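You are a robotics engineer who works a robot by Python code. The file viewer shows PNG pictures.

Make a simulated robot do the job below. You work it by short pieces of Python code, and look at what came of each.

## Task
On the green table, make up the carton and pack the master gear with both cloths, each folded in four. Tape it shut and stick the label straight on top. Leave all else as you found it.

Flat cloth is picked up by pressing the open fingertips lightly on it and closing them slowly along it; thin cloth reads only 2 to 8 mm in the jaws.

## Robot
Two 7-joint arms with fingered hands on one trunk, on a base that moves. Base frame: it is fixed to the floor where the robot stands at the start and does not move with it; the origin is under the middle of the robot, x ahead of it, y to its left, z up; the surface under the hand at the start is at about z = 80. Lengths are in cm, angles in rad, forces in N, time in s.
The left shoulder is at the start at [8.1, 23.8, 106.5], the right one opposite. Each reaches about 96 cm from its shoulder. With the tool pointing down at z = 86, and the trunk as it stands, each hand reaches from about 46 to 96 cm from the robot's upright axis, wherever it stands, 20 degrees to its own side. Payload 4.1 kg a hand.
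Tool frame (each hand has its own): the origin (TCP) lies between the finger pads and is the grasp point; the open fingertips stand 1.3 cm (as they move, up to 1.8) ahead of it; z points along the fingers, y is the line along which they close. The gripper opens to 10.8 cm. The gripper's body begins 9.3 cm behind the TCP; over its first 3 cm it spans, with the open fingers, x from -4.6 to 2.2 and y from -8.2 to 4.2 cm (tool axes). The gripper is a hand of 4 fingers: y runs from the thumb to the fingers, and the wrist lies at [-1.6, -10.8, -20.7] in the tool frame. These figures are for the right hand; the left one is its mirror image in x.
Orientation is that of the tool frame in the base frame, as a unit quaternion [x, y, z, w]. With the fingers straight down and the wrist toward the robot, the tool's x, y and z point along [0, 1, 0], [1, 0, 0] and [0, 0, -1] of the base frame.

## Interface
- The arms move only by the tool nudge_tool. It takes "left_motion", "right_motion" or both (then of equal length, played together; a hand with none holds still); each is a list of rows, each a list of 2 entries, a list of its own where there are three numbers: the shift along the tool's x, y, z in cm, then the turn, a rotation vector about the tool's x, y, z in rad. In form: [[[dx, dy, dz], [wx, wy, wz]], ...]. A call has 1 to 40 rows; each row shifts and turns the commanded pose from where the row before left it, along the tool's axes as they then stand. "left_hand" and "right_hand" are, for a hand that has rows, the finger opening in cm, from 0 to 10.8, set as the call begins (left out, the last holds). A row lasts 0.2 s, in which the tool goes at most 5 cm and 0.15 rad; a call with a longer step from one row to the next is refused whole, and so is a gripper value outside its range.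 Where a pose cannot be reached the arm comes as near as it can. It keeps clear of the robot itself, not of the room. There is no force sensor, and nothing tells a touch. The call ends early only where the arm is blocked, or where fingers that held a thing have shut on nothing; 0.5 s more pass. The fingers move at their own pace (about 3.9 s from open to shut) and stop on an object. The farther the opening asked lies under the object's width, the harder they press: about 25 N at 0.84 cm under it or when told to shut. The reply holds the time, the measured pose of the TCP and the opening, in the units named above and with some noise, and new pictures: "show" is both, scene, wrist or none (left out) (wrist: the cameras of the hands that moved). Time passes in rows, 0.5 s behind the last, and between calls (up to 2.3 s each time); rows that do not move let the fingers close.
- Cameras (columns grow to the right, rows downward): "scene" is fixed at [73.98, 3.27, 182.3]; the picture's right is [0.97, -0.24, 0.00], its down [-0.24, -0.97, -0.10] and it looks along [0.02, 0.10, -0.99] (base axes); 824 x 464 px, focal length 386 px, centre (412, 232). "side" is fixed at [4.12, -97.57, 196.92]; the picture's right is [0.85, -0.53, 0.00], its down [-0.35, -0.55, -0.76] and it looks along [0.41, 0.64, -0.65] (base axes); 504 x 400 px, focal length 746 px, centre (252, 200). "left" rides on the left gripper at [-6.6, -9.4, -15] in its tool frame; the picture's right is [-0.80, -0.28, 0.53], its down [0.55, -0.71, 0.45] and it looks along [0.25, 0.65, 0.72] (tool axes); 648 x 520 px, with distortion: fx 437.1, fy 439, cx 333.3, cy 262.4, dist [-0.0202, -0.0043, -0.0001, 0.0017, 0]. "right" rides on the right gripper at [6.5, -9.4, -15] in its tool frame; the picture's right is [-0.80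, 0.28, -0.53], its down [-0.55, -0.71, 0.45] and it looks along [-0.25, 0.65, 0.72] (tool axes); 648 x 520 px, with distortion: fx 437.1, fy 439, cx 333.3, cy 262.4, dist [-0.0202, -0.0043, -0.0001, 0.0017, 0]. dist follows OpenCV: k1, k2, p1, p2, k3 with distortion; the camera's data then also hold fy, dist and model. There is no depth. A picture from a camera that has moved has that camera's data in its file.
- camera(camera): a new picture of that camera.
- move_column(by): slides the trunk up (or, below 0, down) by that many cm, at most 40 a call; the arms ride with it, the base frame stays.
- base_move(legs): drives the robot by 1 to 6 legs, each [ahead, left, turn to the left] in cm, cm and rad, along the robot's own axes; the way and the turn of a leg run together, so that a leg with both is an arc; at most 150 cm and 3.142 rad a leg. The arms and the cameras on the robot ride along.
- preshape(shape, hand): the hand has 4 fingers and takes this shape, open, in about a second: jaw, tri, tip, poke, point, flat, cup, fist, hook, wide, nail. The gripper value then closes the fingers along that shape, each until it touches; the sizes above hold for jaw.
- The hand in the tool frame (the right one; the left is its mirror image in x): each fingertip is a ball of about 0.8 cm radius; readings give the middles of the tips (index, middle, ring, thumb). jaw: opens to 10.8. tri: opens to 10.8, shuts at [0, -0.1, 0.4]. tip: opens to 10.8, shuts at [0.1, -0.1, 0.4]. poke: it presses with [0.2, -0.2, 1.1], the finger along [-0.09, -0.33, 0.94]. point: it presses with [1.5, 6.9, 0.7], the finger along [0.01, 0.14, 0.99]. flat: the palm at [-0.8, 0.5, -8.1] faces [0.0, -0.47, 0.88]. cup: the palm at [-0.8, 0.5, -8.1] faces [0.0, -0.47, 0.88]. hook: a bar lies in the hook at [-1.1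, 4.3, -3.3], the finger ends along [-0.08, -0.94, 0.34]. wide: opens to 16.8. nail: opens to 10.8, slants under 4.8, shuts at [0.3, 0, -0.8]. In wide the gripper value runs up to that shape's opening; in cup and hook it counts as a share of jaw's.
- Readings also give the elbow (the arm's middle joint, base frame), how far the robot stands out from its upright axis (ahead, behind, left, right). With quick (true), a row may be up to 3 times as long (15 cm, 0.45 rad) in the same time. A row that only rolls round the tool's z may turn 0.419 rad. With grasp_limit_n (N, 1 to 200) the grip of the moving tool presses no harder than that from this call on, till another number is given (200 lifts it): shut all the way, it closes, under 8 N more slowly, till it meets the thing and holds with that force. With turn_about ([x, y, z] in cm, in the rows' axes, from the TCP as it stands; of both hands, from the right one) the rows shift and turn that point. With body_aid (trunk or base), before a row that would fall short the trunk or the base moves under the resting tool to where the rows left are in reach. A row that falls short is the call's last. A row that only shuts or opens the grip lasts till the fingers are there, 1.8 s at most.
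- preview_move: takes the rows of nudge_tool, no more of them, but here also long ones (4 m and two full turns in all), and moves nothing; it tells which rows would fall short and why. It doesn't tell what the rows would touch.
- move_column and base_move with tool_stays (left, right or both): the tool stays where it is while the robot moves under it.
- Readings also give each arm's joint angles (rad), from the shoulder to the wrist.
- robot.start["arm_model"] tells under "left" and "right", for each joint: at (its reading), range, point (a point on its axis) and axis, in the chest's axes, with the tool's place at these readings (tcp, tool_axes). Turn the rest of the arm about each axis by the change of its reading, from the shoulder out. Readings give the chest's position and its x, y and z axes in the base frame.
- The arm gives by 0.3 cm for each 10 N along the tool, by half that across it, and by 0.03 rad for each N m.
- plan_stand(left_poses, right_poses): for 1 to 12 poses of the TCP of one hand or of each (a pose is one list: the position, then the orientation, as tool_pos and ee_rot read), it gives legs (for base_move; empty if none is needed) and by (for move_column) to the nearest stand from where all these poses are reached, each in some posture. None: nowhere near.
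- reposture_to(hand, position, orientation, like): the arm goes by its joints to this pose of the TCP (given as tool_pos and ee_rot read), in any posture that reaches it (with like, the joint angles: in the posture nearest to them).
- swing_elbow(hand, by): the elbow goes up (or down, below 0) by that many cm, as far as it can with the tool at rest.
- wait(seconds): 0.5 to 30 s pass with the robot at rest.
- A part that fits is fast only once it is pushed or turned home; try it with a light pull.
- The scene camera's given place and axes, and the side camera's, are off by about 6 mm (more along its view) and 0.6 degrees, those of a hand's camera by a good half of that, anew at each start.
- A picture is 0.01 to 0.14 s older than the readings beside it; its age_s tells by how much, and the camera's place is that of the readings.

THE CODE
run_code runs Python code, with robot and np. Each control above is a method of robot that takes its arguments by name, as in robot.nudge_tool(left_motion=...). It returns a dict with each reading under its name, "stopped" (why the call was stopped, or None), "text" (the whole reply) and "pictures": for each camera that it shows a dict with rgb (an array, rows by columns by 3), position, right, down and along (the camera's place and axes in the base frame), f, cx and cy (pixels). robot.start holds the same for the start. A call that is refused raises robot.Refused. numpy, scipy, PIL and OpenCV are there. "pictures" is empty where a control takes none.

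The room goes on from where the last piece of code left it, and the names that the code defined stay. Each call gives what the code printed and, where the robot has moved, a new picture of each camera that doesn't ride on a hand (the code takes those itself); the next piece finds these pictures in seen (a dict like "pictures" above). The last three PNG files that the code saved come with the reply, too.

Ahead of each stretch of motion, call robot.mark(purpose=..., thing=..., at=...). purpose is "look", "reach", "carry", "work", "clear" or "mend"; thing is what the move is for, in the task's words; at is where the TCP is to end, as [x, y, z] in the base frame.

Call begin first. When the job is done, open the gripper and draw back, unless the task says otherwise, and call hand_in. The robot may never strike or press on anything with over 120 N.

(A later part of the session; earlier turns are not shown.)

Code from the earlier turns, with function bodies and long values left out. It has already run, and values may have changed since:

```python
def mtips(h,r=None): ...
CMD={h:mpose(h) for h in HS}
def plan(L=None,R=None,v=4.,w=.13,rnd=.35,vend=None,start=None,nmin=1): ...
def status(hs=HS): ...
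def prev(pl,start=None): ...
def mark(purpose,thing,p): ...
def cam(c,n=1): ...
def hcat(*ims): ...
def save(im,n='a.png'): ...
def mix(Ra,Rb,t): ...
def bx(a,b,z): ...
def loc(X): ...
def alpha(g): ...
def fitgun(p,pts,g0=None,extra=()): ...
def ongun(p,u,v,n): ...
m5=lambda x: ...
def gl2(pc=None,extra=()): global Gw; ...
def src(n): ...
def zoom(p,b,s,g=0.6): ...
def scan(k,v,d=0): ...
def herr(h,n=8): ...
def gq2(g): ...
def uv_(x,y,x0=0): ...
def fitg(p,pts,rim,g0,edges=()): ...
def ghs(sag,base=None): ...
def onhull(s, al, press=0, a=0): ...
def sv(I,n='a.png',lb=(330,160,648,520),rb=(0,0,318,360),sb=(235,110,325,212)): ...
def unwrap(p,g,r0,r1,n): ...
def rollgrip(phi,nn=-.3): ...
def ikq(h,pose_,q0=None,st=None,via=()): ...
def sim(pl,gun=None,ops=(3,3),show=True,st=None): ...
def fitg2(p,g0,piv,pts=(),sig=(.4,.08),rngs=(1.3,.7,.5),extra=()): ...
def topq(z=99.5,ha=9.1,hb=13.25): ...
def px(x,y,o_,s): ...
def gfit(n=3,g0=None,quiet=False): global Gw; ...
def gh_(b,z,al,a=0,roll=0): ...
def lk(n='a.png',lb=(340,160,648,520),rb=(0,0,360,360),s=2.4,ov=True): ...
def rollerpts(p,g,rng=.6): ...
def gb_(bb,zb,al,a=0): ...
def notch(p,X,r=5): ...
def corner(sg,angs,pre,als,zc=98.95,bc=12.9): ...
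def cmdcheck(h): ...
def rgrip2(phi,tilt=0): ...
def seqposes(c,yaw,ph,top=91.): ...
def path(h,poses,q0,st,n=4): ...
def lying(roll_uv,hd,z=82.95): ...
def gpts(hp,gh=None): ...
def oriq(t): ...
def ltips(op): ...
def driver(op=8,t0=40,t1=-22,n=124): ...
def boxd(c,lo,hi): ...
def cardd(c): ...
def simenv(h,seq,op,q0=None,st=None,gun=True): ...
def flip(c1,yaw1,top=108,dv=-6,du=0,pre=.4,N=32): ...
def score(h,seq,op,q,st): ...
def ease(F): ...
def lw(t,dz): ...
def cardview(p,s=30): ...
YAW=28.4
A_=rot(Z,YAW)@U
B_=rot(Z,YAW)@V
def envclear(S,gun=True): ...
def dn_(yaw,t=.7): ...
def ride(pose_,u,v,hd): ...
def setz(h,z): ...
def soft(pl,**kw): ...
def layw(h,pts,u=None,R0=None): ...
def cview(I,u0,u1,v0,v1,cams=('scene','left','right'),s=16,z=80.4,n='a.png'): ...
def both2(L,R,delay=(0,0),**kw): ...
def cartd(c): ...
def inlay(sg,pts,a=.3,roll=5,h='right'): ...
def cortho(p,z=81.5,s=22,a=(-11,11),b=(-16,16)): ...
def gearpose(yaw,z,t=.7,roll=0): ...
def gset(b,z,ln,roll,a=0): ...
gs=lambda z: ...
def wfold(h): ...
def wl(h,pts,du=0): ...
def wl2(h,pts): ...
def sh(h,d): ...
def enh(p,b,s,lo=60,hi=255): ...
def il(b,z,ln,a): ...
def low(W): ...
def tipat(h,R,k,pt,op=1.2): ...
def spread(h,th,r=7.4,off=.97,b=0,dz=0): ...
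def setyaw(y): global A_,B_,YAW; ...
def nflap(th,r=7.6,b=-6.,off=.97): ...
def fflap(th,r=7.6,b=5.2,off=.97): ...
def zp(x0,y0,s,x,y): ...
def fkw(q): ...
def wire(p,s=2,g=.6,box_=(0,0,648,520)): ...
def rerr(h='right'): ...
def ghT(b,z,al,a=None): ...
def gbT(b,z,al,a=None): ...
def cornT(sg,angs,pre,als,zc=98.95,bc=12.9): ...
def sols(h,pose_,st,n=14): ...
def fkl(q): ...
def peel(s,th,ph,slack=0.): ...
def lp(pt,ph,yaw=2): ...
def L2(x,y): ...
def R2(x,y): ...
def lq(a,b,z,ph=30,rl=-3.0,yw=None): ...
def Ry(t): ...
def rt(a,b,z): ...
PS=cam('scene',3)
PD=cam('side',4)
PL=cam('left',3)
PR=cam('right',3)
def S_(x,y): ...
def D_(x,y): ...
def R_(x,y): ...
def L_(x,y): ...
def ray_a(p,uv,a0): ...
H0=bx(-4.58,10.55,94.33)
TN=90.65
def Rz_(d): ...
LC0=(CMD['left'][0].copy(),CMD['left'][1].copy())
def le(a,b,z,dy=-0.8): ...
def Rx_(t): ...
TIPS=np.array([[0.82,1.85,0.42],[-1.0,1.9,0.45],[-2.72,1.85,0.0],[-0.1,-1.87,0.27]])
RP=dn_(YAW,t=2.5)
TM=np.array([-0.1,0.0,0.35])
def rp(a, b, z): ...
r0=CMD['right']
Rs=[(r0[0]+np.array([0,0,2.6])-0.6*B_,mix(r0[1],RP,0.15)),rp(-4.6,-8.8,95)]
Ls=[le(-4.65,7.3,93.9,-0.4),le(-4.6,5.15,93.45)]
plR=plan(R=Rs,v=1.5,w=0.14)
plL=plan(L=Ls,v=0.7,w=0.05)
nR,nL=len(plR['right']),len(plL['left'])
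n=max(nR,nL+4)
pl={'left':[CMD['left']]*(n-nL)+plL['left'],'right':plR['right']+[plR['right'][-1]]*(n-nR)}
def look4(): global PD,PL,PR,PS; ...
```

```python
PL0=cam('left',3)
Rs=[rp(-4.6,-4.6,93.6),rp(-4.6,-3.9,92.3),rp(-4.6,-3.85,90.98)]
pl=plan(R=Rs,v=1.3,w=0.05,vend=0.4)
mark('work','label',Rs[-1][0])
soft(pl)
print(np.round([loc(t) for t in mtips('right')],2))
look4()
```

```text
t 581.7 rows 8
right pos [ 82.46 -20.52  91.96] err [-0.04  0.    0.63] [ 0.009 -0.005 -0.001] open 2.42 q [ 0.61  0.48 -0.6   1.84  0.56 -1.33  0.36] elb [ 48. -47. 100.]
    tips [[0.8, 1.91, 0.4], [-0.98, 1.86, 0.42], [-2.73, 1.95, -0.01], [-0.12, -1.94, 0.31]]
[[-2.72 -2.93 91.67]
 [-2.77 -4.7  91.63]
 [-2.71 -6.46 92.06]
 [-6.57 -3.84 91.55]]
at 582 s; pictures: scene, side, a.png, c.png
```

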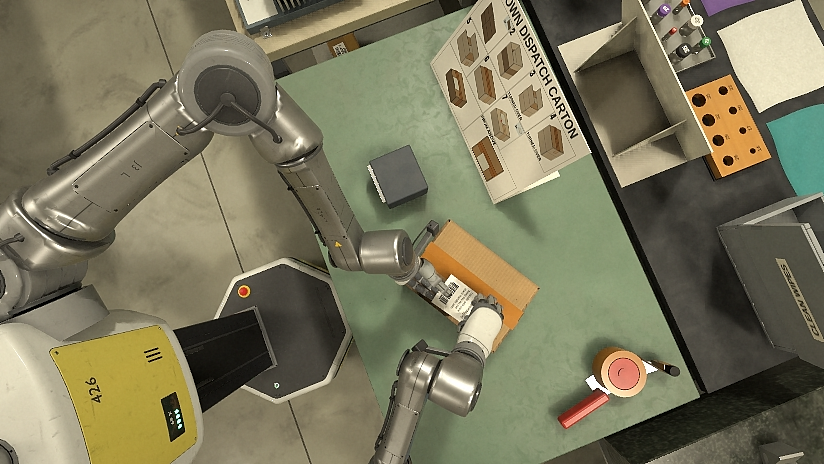

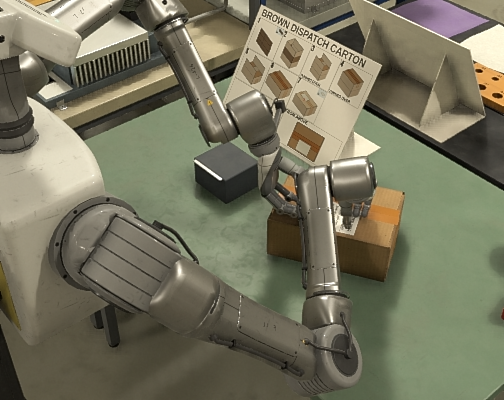

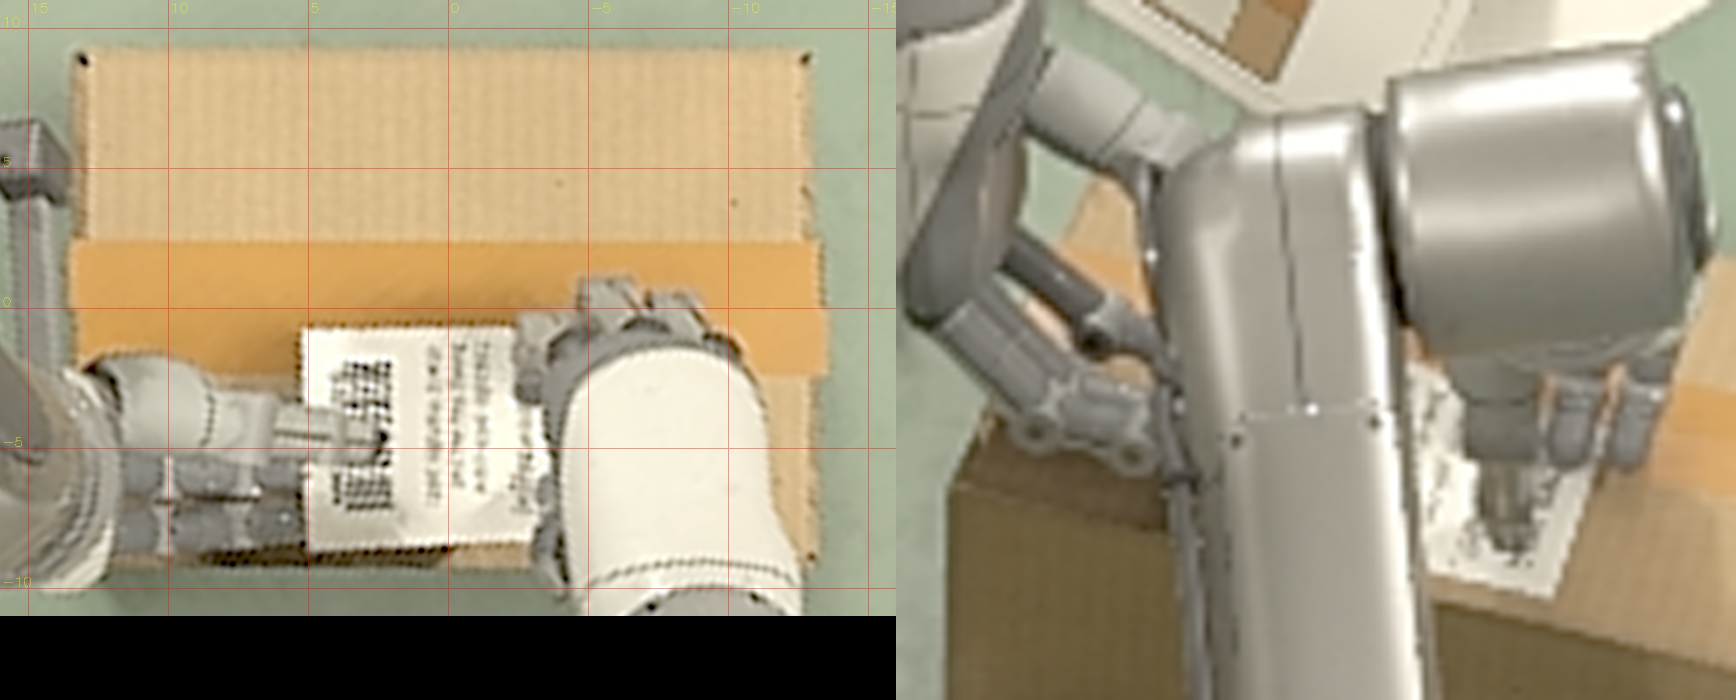

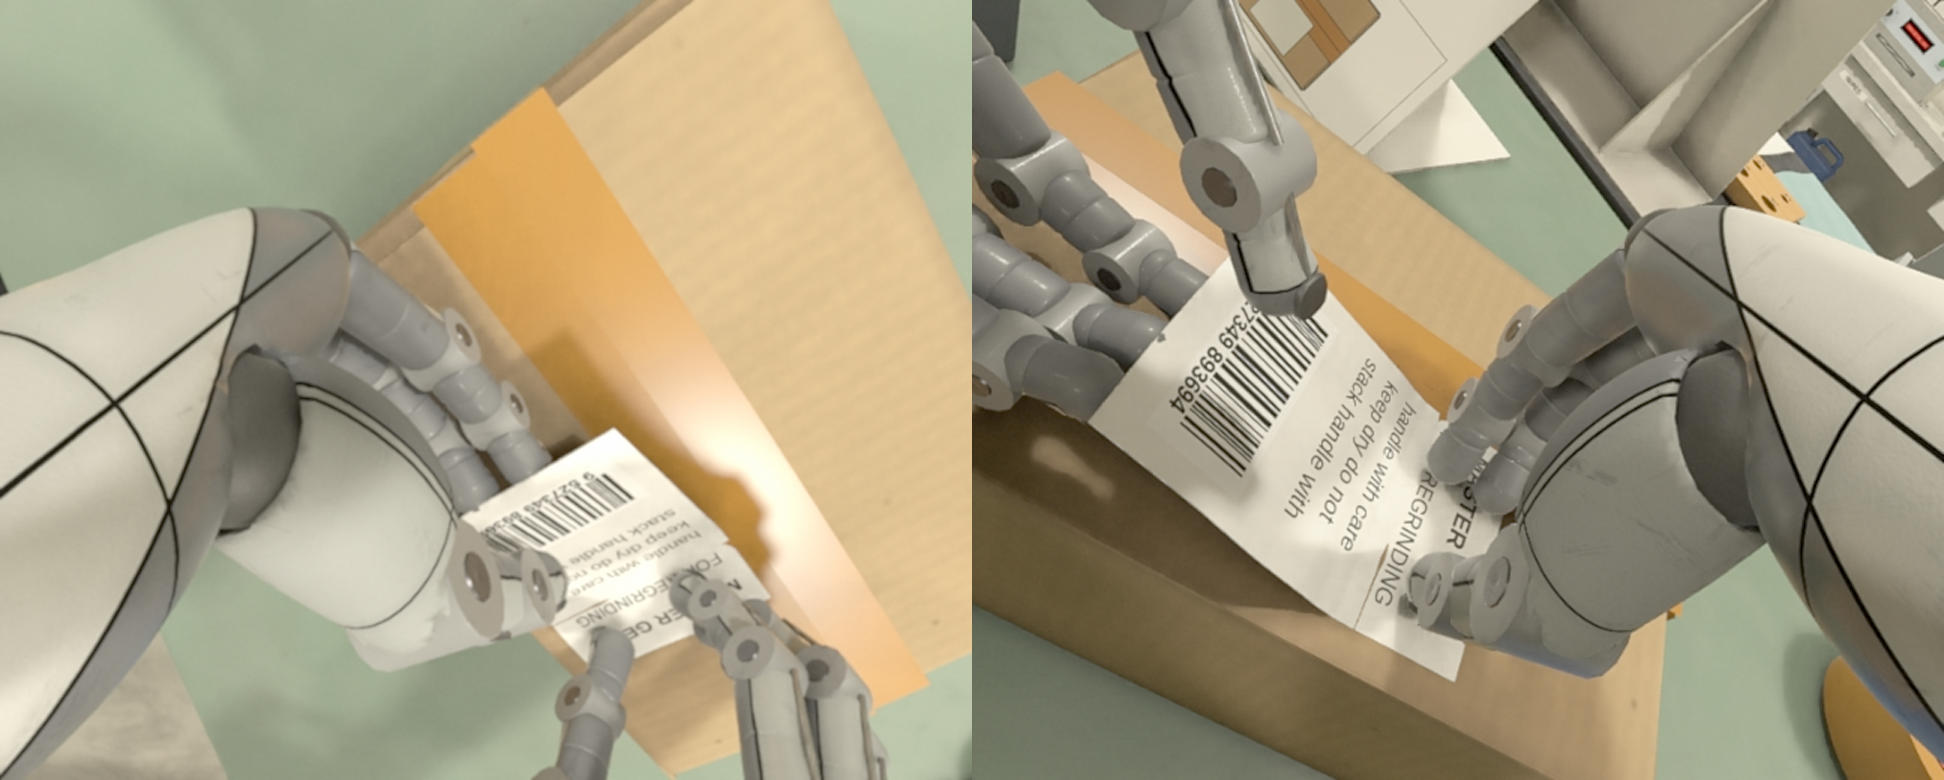

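```python
PR=cam('right',4); PL=cam('left',4)
save(zoom(PR,(170,240,370,470),7,g=1.2),'a.png')
save(zoom(PL,(340,320,540,460),8,g=1.2),'b.png')
```

```text
at 582 s; pictures: a.png, b.png
```

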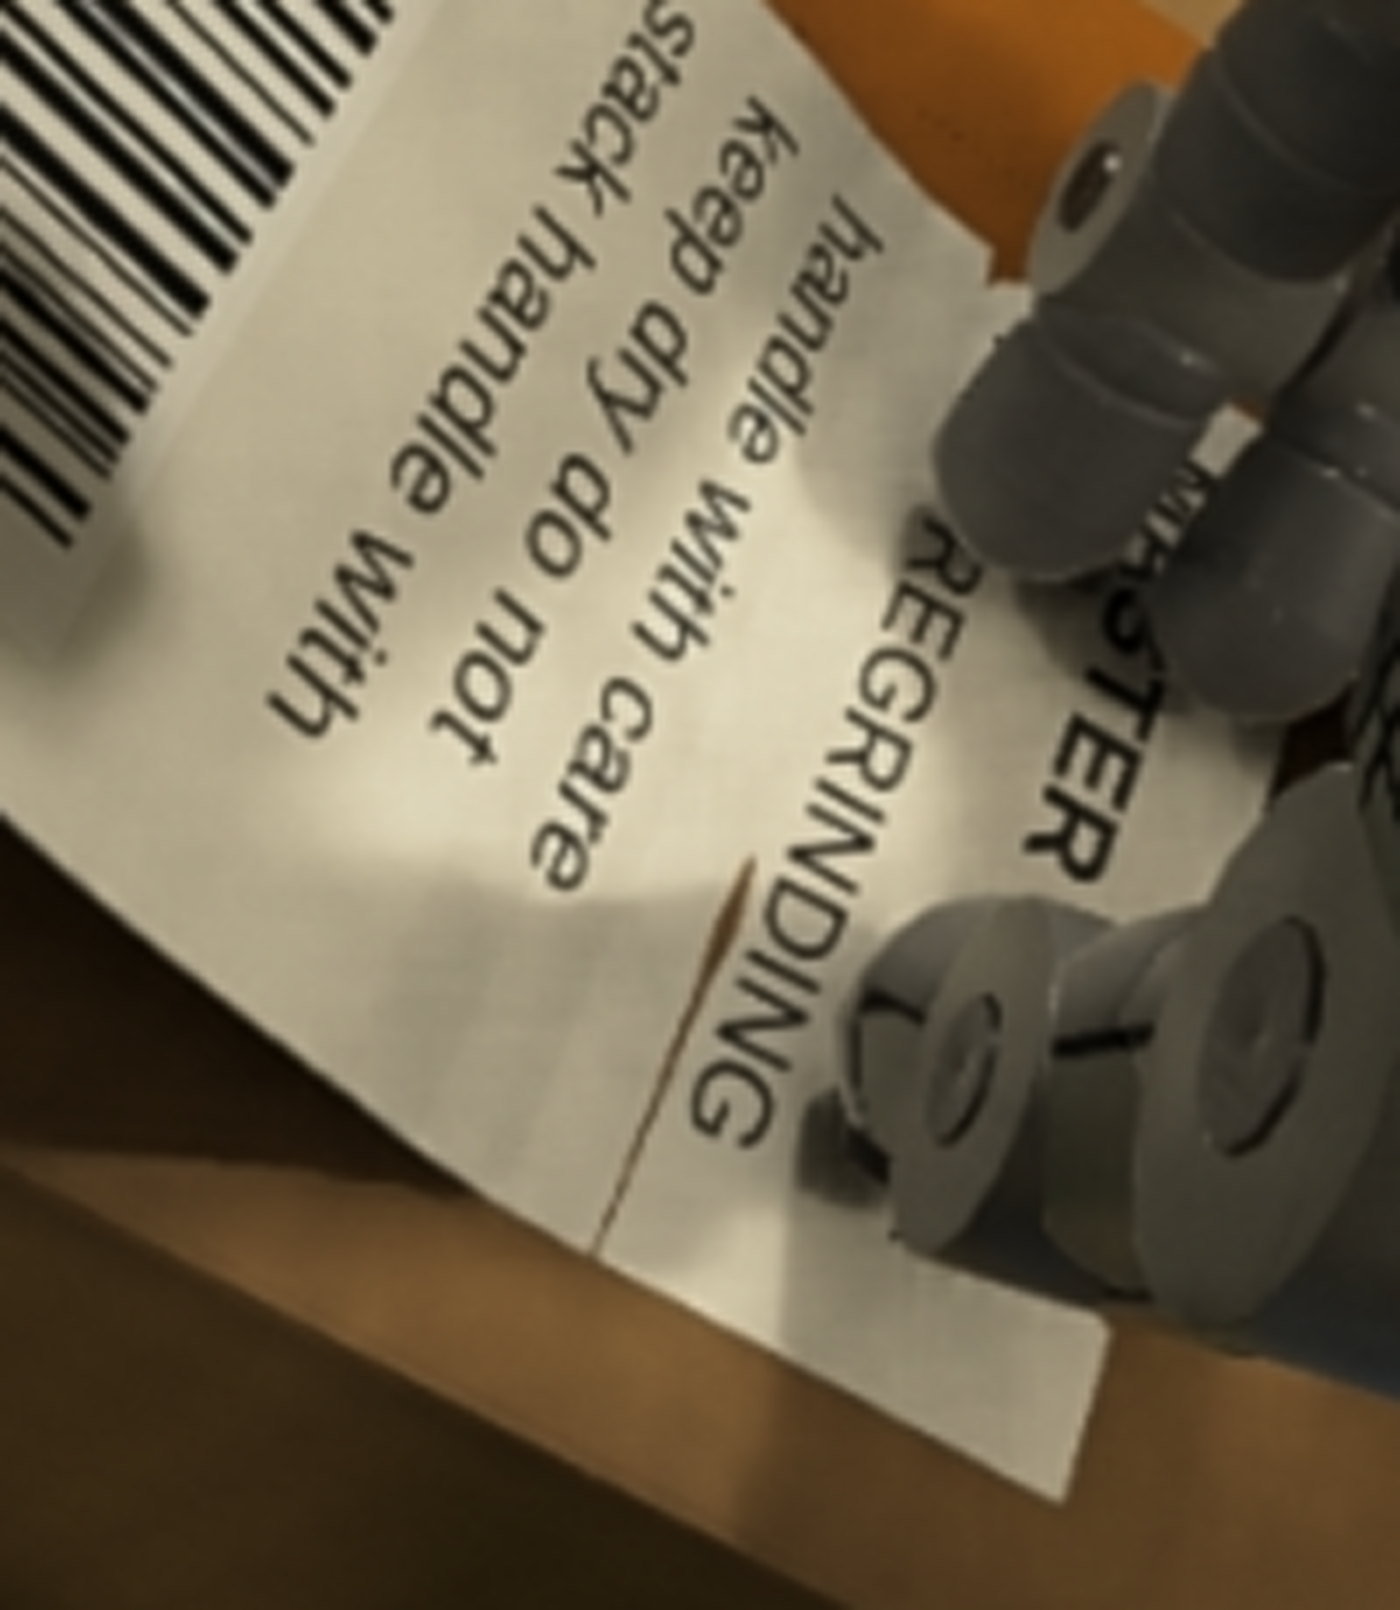

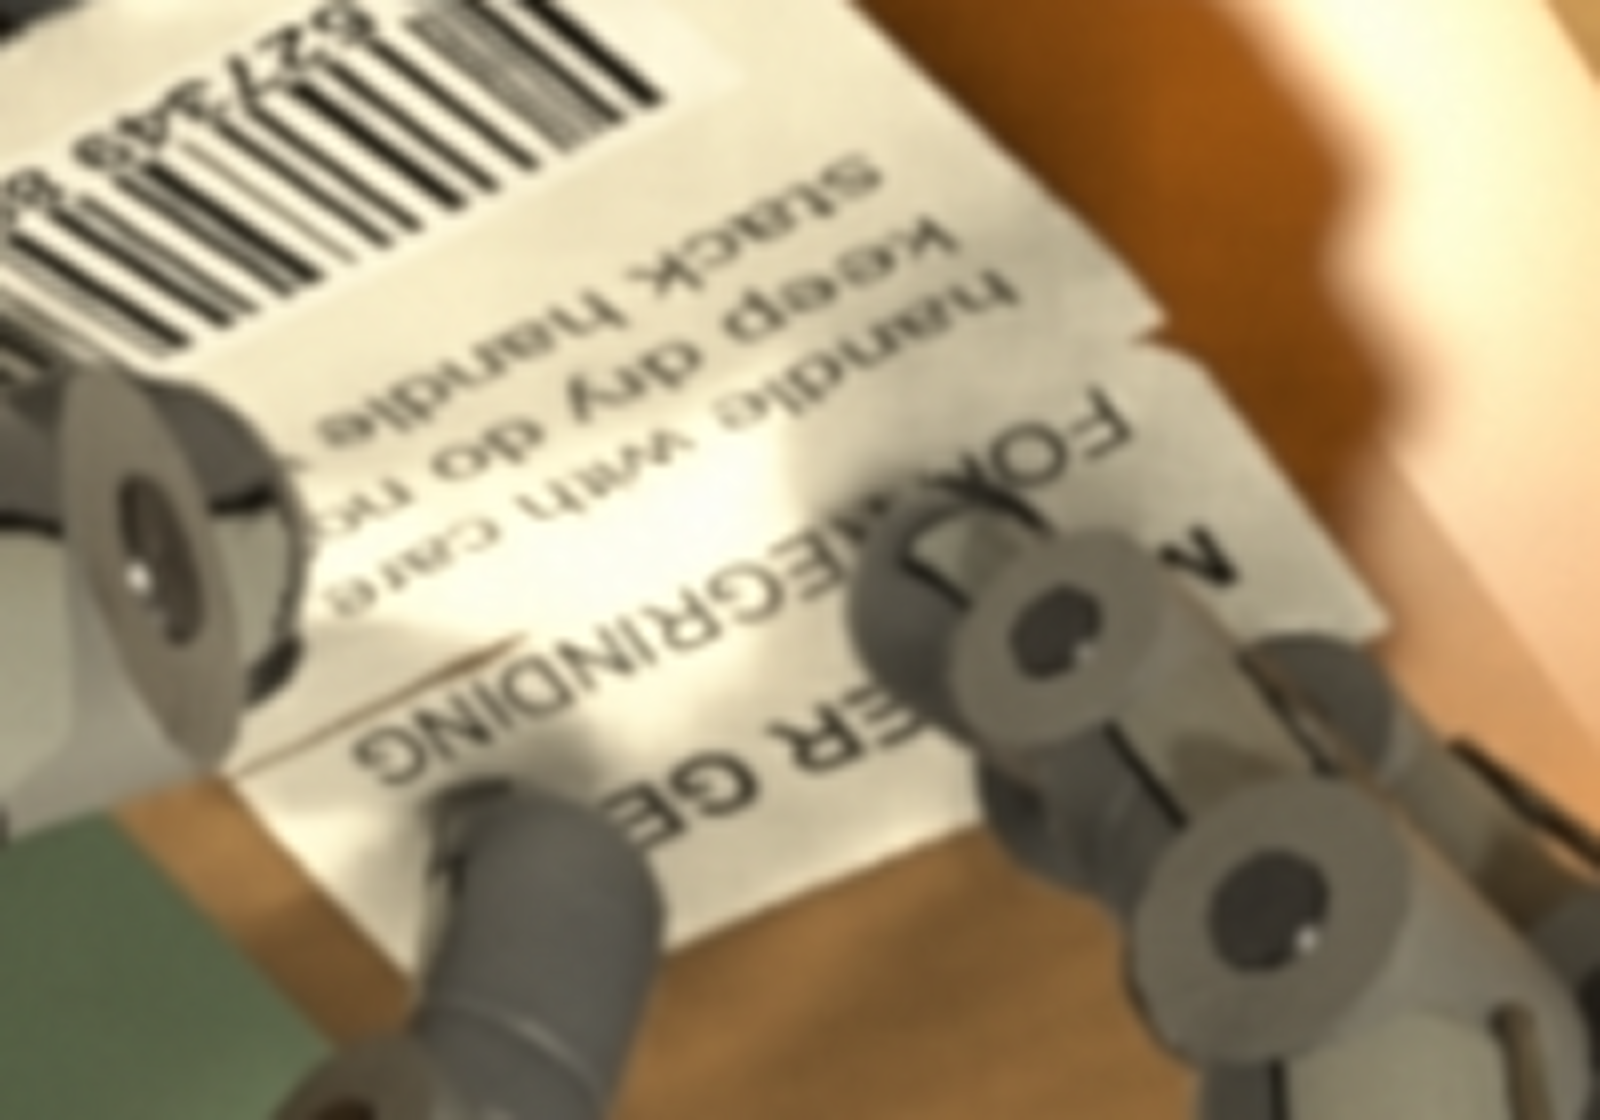

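```python
Rs=[rp(-4.6,-3.6,92.6),rp(-4.6,-1.0,93.4)]
pl=plan(R=Rs,v=1.2,w=0.05)
mark('work','label',Rs[-1][0])
soft(pl)
look4()
PL=cam('left',3)
save(hcat(zoom(PL0,(340,270,540,470),4.5,g=1.2),zoom(PL,(340,270,540,470),4.5,g=1.2)),'b.png')
```

```text
STOPPED stopped in row 4 (right hand): the held thing left the tool; the commanded pose is now the measured one
time_s: 582.7
left_tool_pos: [79.02, -2.66, 94.44]
left_ee_rot: [-0.298, 0.805, -0.49, 0.151]
left_opening: 1.88
left_shape: jaw
left_fingertips: [[-0.84, 1.74, 0.37], [0.87, 1.69, 0.52], [2.74, 1.8, -0.04], [0.11, -1.76, 0.29]]
left_joint angles: [1.745, 0.658, -2.131, 1.958, 1.063, -0.391, -2.19]
left_elbow: [57.3, 30.1, 136.3]
right_tool_pos: [83.69, -8.47, 93.4]
right_ee_rot: [0.435, 0.9, 0.025, 0.009]
right_opening: 2.05
right_shape: jaw
right_fingertips: [[0.8, 1.91, 0.4], [-0.92, 1.9, 0.47], [-2.73, 1.95, -0.01], [-0.09, -2.03, 0.41]]
right_joint angles: [0.623, 0.464, -0.597, 1.885, 0.
right pos [ 81.85 -19.39  93.4 ] err [ 0.82 -1.31 -0.35] [ 0.01  -0.005 -0.002] open 2.05 q [ 0.62  0.46 -0.6   1.88  0.55 -1.37  0.39] elb [ 48. -47. 100.]
    tips [[0.8, 1.91, 0.4], [-0.92, 1.9, 0.47], [-2.73, 1.95, -0.01], [-0.09, -2.03, 0.41]]
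NOTE other hand command may be reset
at 583 s; pictures: scene, side, a.png, c.png, b.png
```

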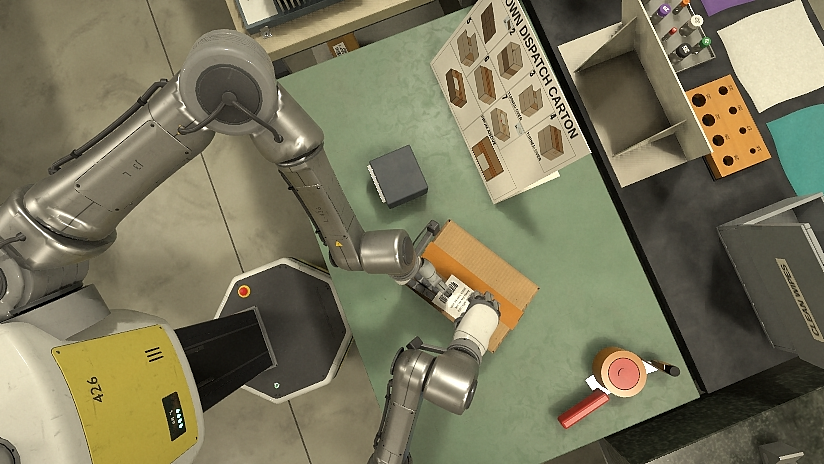

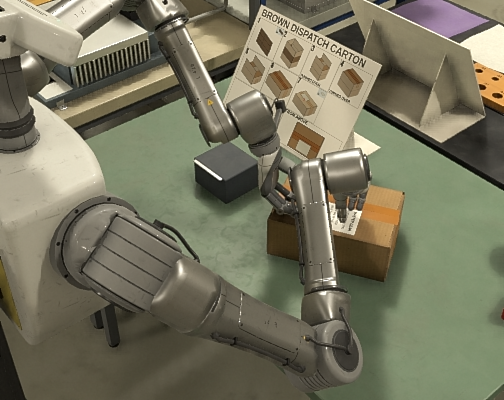

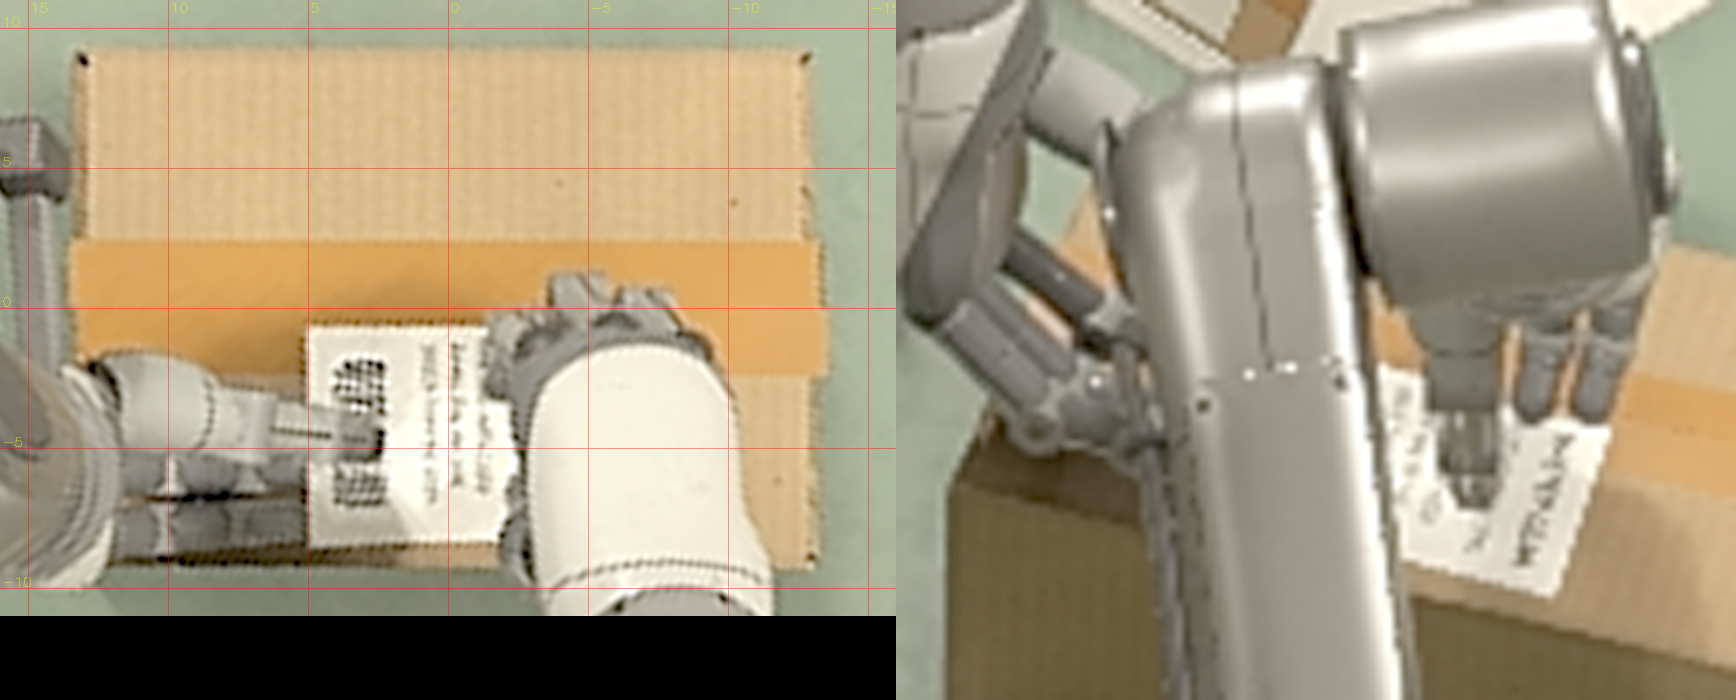

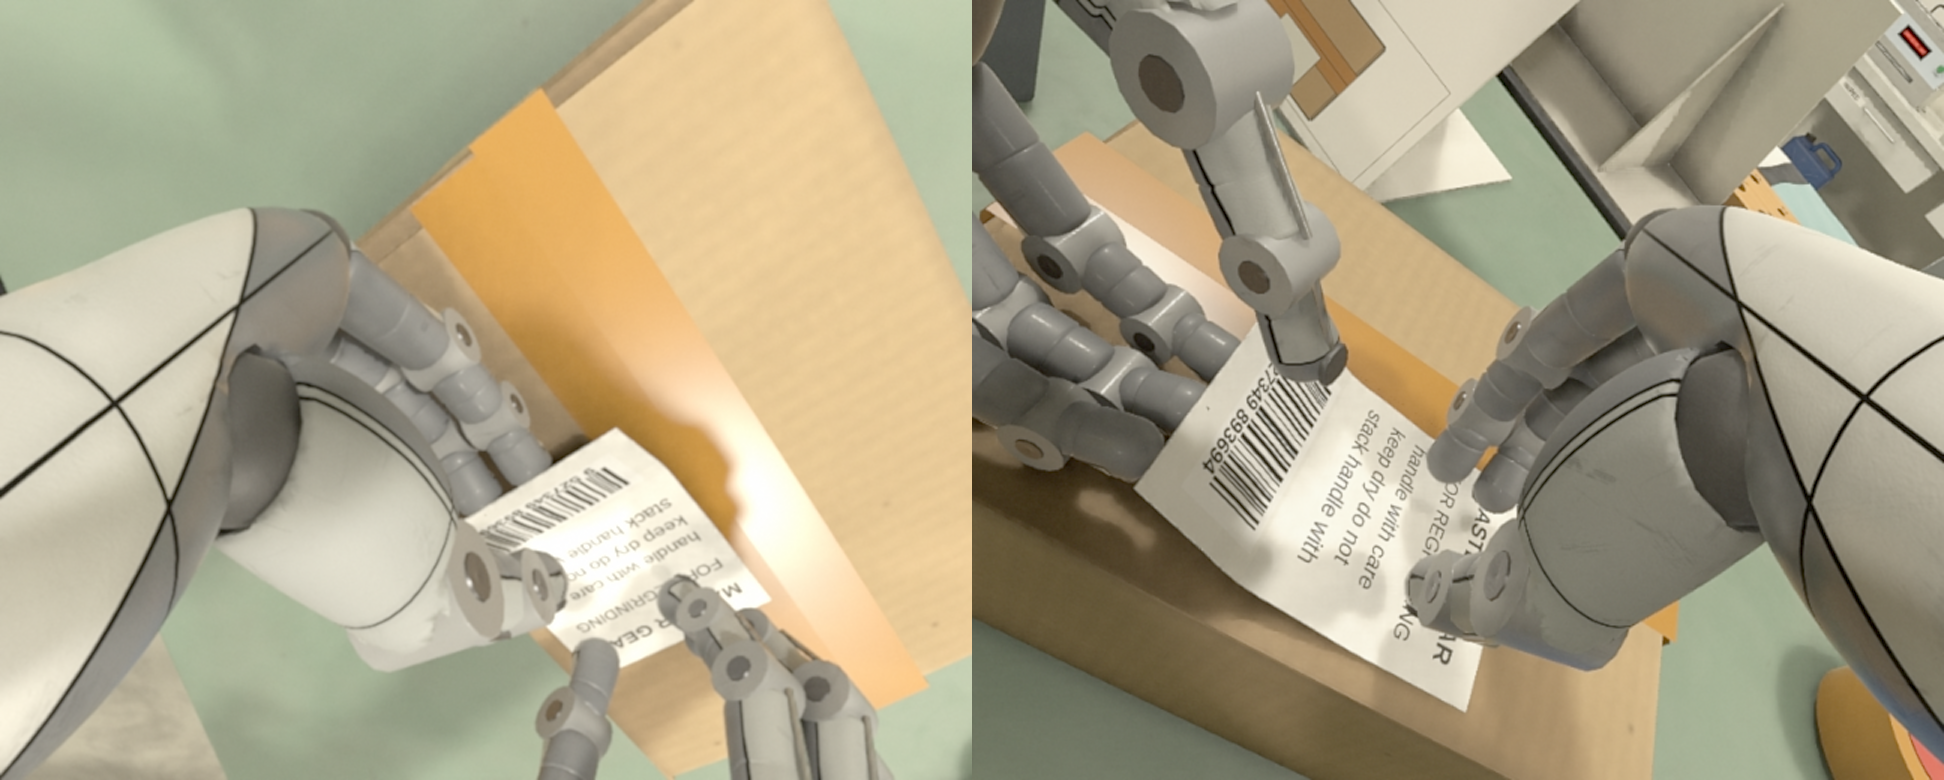

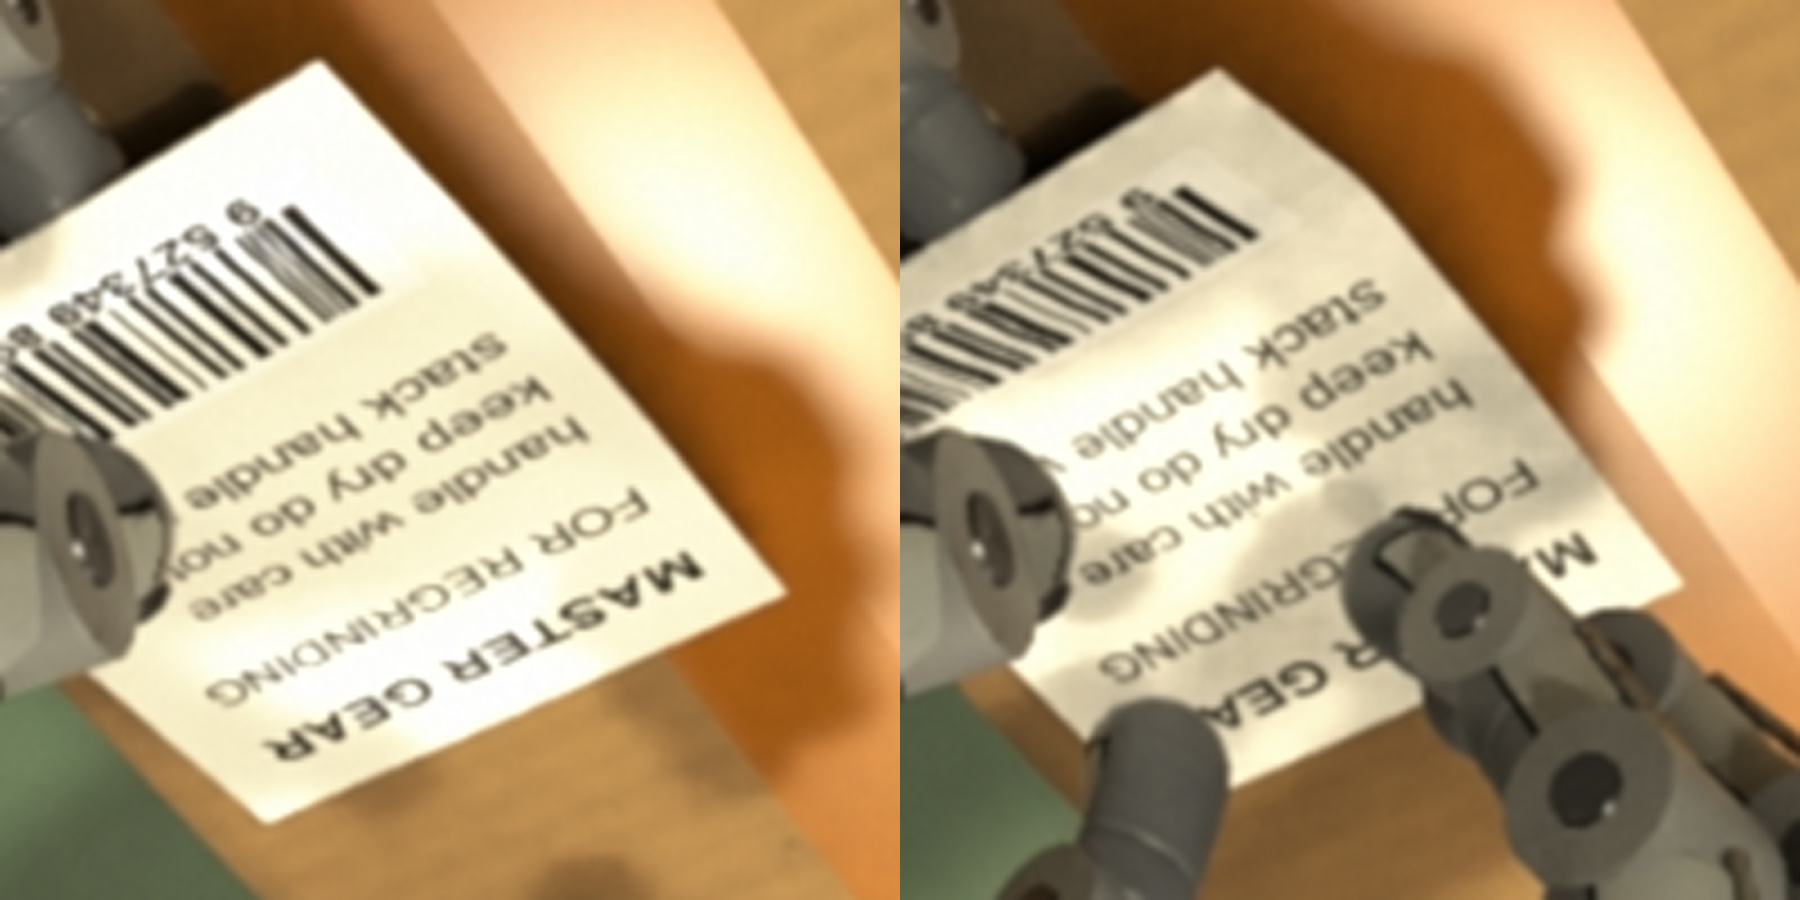

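```python
print(cmdcheck('left'),cmdcheck('right'))
status()
```

```text
left robot cmd - CMD [ 0.04 -0.04  0.02]  robot cmd - measured [ 0.02 -0.06 -0.  ]
right robot cmd - CMD [ 0.01 -0.02  0.02]  robot cmd - measured [ 0.01 -0.02  0.02]
None None
left pos [ 77.99 -13.02  94.44] err [0.03 0.03 0.02] [0.003 0.005 0.007] open 1.88 q [ 1.74  0.66 -2.13  1.96  1.06 -0.39 -2.19] elb [ 61.  22. 136.]
    tips [[-0.84, 1.74, 0.37], [0.87, 1.69, 0.52], [2.74, 1.8, -0.04], [0.11, -1.76, 0.29]]
right pos [ 81.85 -19.39  93.4 ] err [0. 0. 0.] [0. 0. 0.] open 2.05 q [ 0.62  0.46 -0.6   1.88  0.55 -1.37  0.39] elb [ 48. -47. 100.]
    tips [[0.8, 1.91, 0.4], [-0.92, 1.9, 0.47], [-2.73, 1.95, -0.01], [-0.09, -2.03, 0.41]]
at 583 s; pictures: scene, side
```

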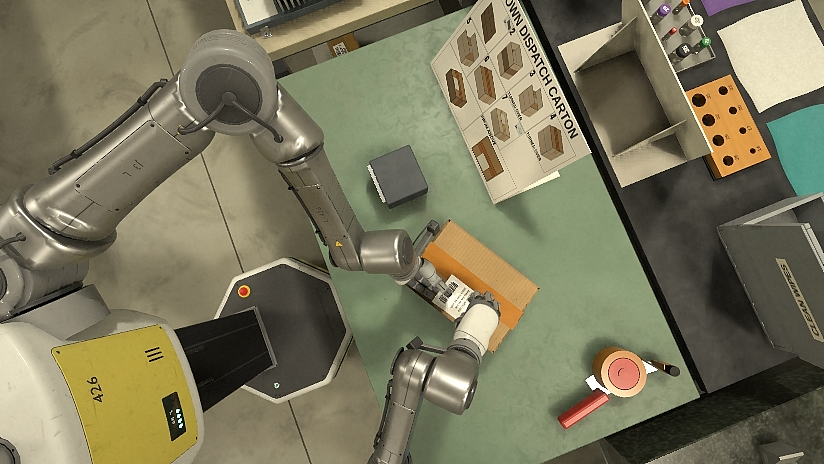

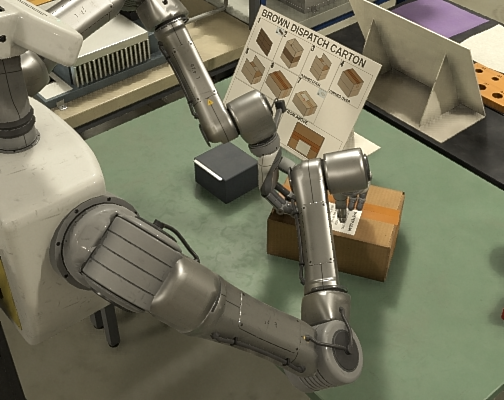

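```python
Rs=[rp(-4.6,-0.2,92.6),rp(-4.6,0.2,91.0)]
pl=plan(R=Rs,v=1.2,w=0.05,vend=0.4)
mark('work','label',Rs[-1][0])
soft(pl)
print(np.round([loc(t) for t in mtips('right')],2))
status(('left',))
l0=CMD['left']
W=[(l0[0]+1.2*B_,l0[1])]
pl=plan(L=W,v=0.4,w=0.05)
mark('clear','label',W[-1][0])
soft(pl)
status(('right',))
look4()
```

```text
t 584.5 rows 5
right pos [ 80.41 -17.15  91.99] err [-0.   -0.1   0.64] [-0.    -0.001  0.   ] open 2.15 q [ 0.61  0.42 -0.64  1.89  0.48 -1.38  0.43] elb [ 48. -45.  99.]
    tips [[0.8, 1.91, 0.4], [-1.04, 1.9, 0.4], [-2.73, 1.95, -0.01], [-0.09, -1.91, 0.35]]
[[-2.74  1.01 91.68]
 [-2.75 -0.83 91.68]
 [-2.72 -2.51 92.09]
 [-6.56  0.12 91.56]]
left pos [ 77.93 -13.07  94.44] err [-0.03 -0.02  0.02] [0.004 0.004 0.004] open 1.92 q [ 1.74  0.66 -2.13  1.96  1.06 -0.39 -2.19] elb [ 61.  22. 136.]
    tips [[-0.84, 1.74, 0.37], [1.06, 1.8, 0.53], [2.74, 1.8, -0.04], [0.11, -1.76, 0.29]]
t 586.5 rows 5
left pos [ 77.38 -12.06  94.48] err [ 0.04 -0.04  0.06] [0.004 0.004 0.004] open 1.92 q [ 1.74  0.69 -2.13  1.98  1.03 -0.4  -2.18] elb [ 60.  23. 136.]
    tips [[-0.84, 1.74, 0.37], [1.06, 1.8, 0.53], [2.74, 1.8, -0.04], [0.11, -1.76, 0.29]]
right pos [ 80.44 -17.14  91.99] err [ 0.02 -0.08  0.64] [0.001 0.    0.   ] open 2.21 q [ 0.61  0.42 -0.64  1.89  0.49 -1.38  0.43] elb [ 48. -45.  99.]
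    tips [[0.8, 1.91, 0.4], [-1.04, 1.9, 0.4], [-2.73, 1.95, -0.01], [-0.09, -1.91, 0.35]]
at 586 s; pictures: scene, side, a.png, c.png
```

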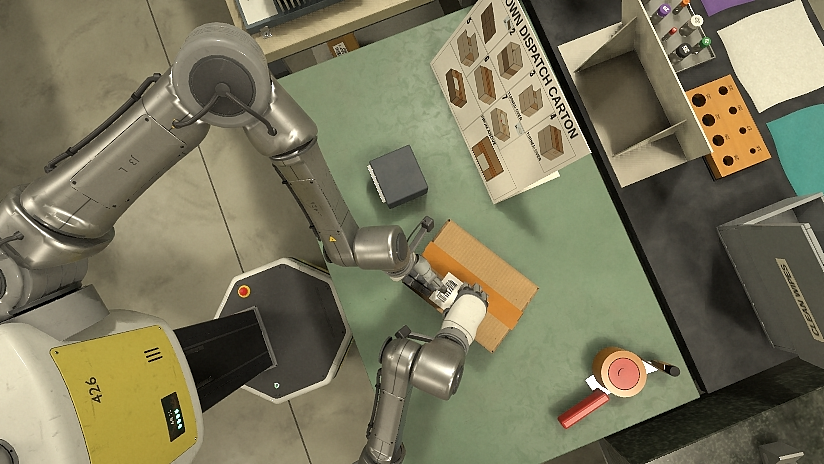

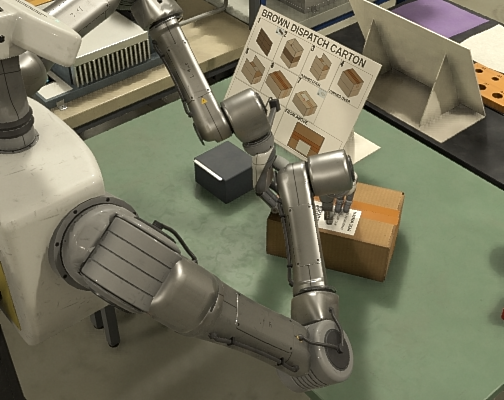

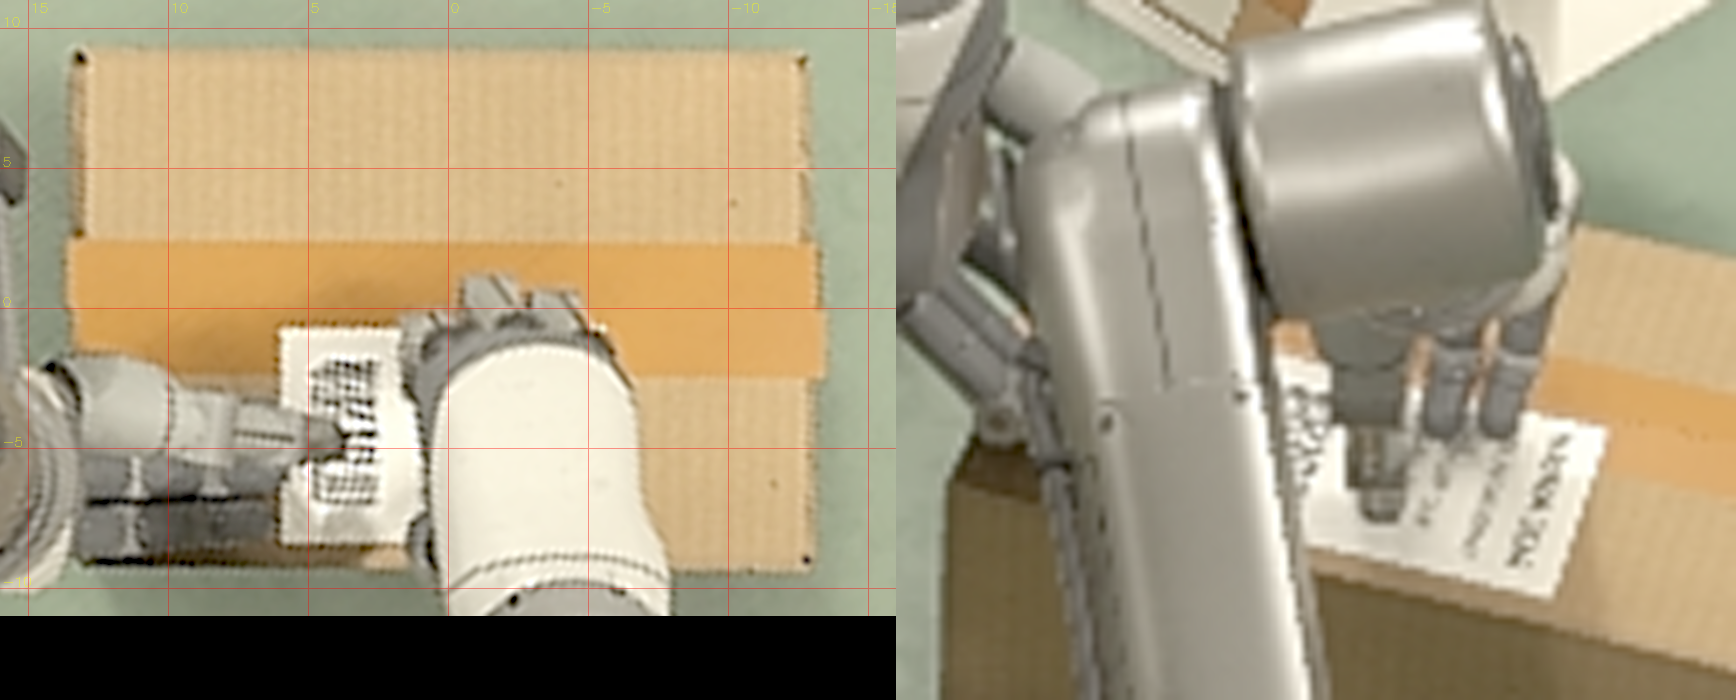

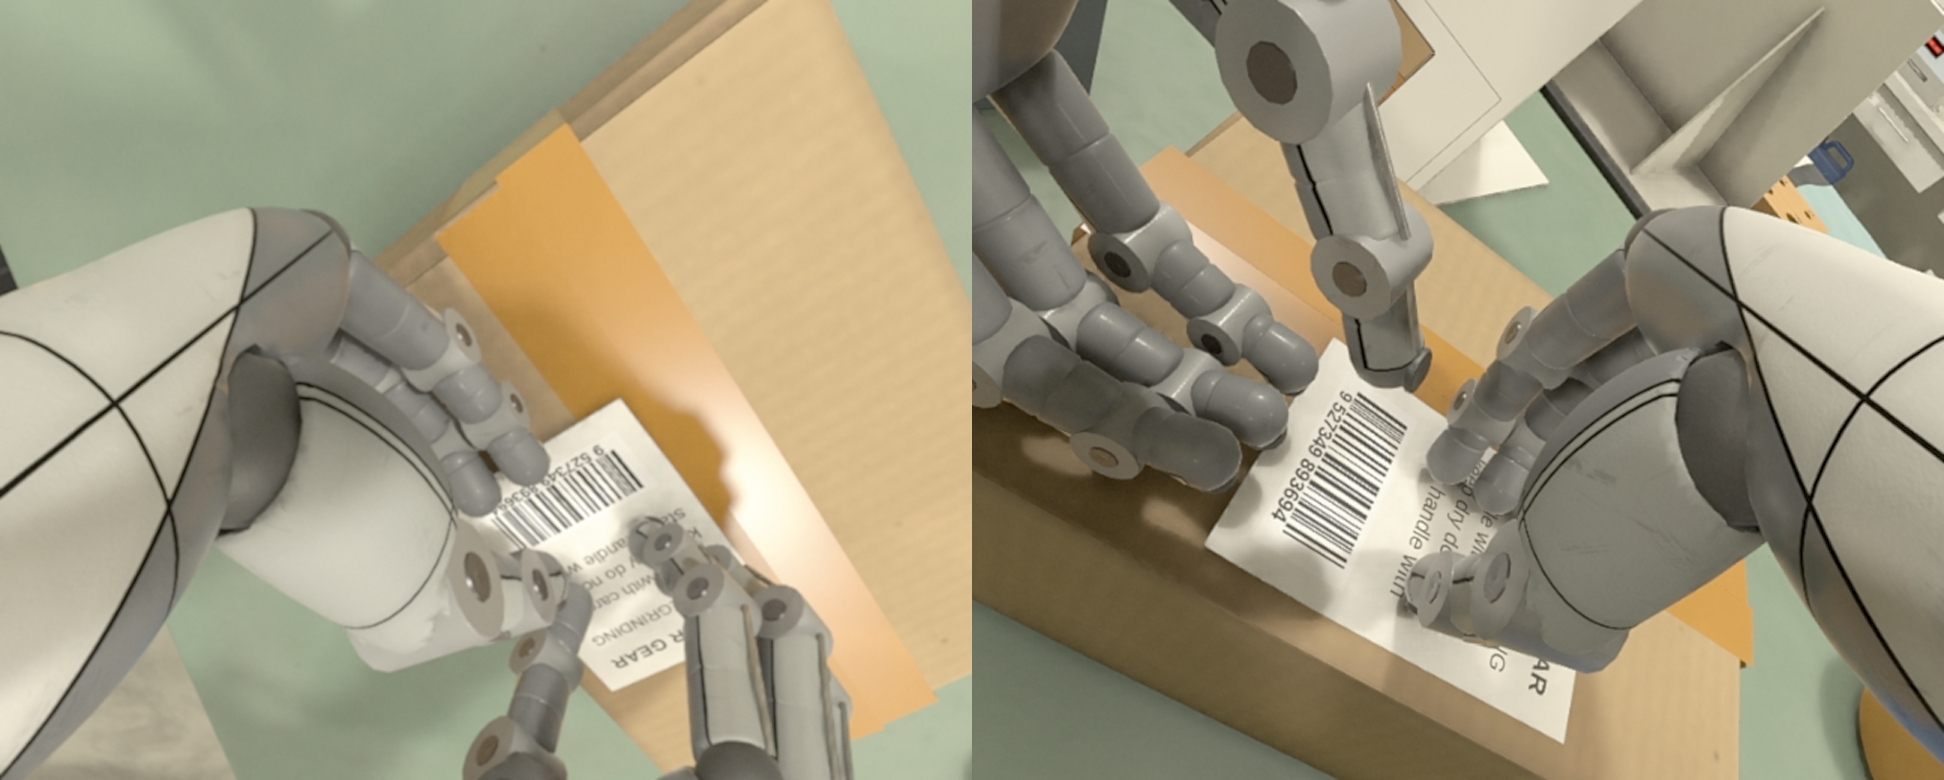

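```python
R45=lp([0,0,0],46,YAW-90)[1]
tl=np.array([0.11,1.77,0.45])
def lf(a,b,z,R=R45): return (bx(a,b,z)-R@tl,R)
l0=CMD['left']
W=[lf(-4.7,10.0,93.4,mix(l0[1],R45,0.6)),lf(-4.7,11.6,92.3),lf(-4.7,11.7,91.05)]
simenv('left',W,2.0,gun=False)
pl=plan(L=W,v=1.3,w=0.08,vend=0.4)
print(len(pl['left']),prev(pl)[:60])
mark('reach','carton',W[-1][0])
soft(pl)
print(np.round([loc(t) for t in mtips('left')],2))
ZR=91.28
Rs=[rp(-4.5,0.5,ZR),rp(-3.45,2.0,ZR),rp(-3.4,4.8,ZR)]
pl=plan(R=Rs,v=1.1,w=0.05)
mark('work','label',Rs[-1][0])
soft(pl)
print(np.round([loc(t) for t in mtips('right')],2))
look4()
```

```text
left err 0.001 margin (0.34, 3, 0) {'disp': (13.3, 'fing', 2), 'card': (26.0, 'fing', 2), 'table': (10.1, 'fing', 2), 'carton': (-0.2, 'fing', 2)} q [ 1.8   0.63 -2.09  1.98  1.5  -0.67 -2.52]
7 every row is in reach
left fingertips at the last pose, as n
t 588.4 rows 7
left pos [75.05 -8.06 92.81] err [-0.01  0.03  0.21] [0.005 0.001 0.002] open 1.9 q [ 1.9   0.57 -2.21  1.98  1.55 -0.56 -2.5 ] elb [ 60.  18. 141.]
    tips [[-0.84, 1.74, 0.37], [1.07, 1.53, 0.4], [2.74, 1.8, -0.04], [0.11, -1.76, 0.29]]
[[-3.74 11.77 91.34]
 [-5.65 11.6  91.46]
 [-7.32 12.09 91.59]
 [-4.69  9.3  93.82]]
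t 590.3 rows 7
right pos [ 79.12 -12.69  92.03] err [ 0.04 -0.19  0.4 ] [-0.001 -0.003 -0.001] open 2.23 q [ 0.63  0.35 -0.7   1.88  0.41 -1.42  0.48] elb [ 48. -42.  98.]
    tips [[0.8, 1.91, 0.4], [-1.04, 1.9, 0.4], [-2.73, 1.95, -0.01], [-0.08, -2.03, 0.25]]
[[-1.55  5.51 91.72]
 [-1.56  3.67 91.72]
 [-1.53  1.98 92.14]
 [-5.49  4.63 91.69]]
at 590 s; pictures: scene, side, a.png, c.png
```

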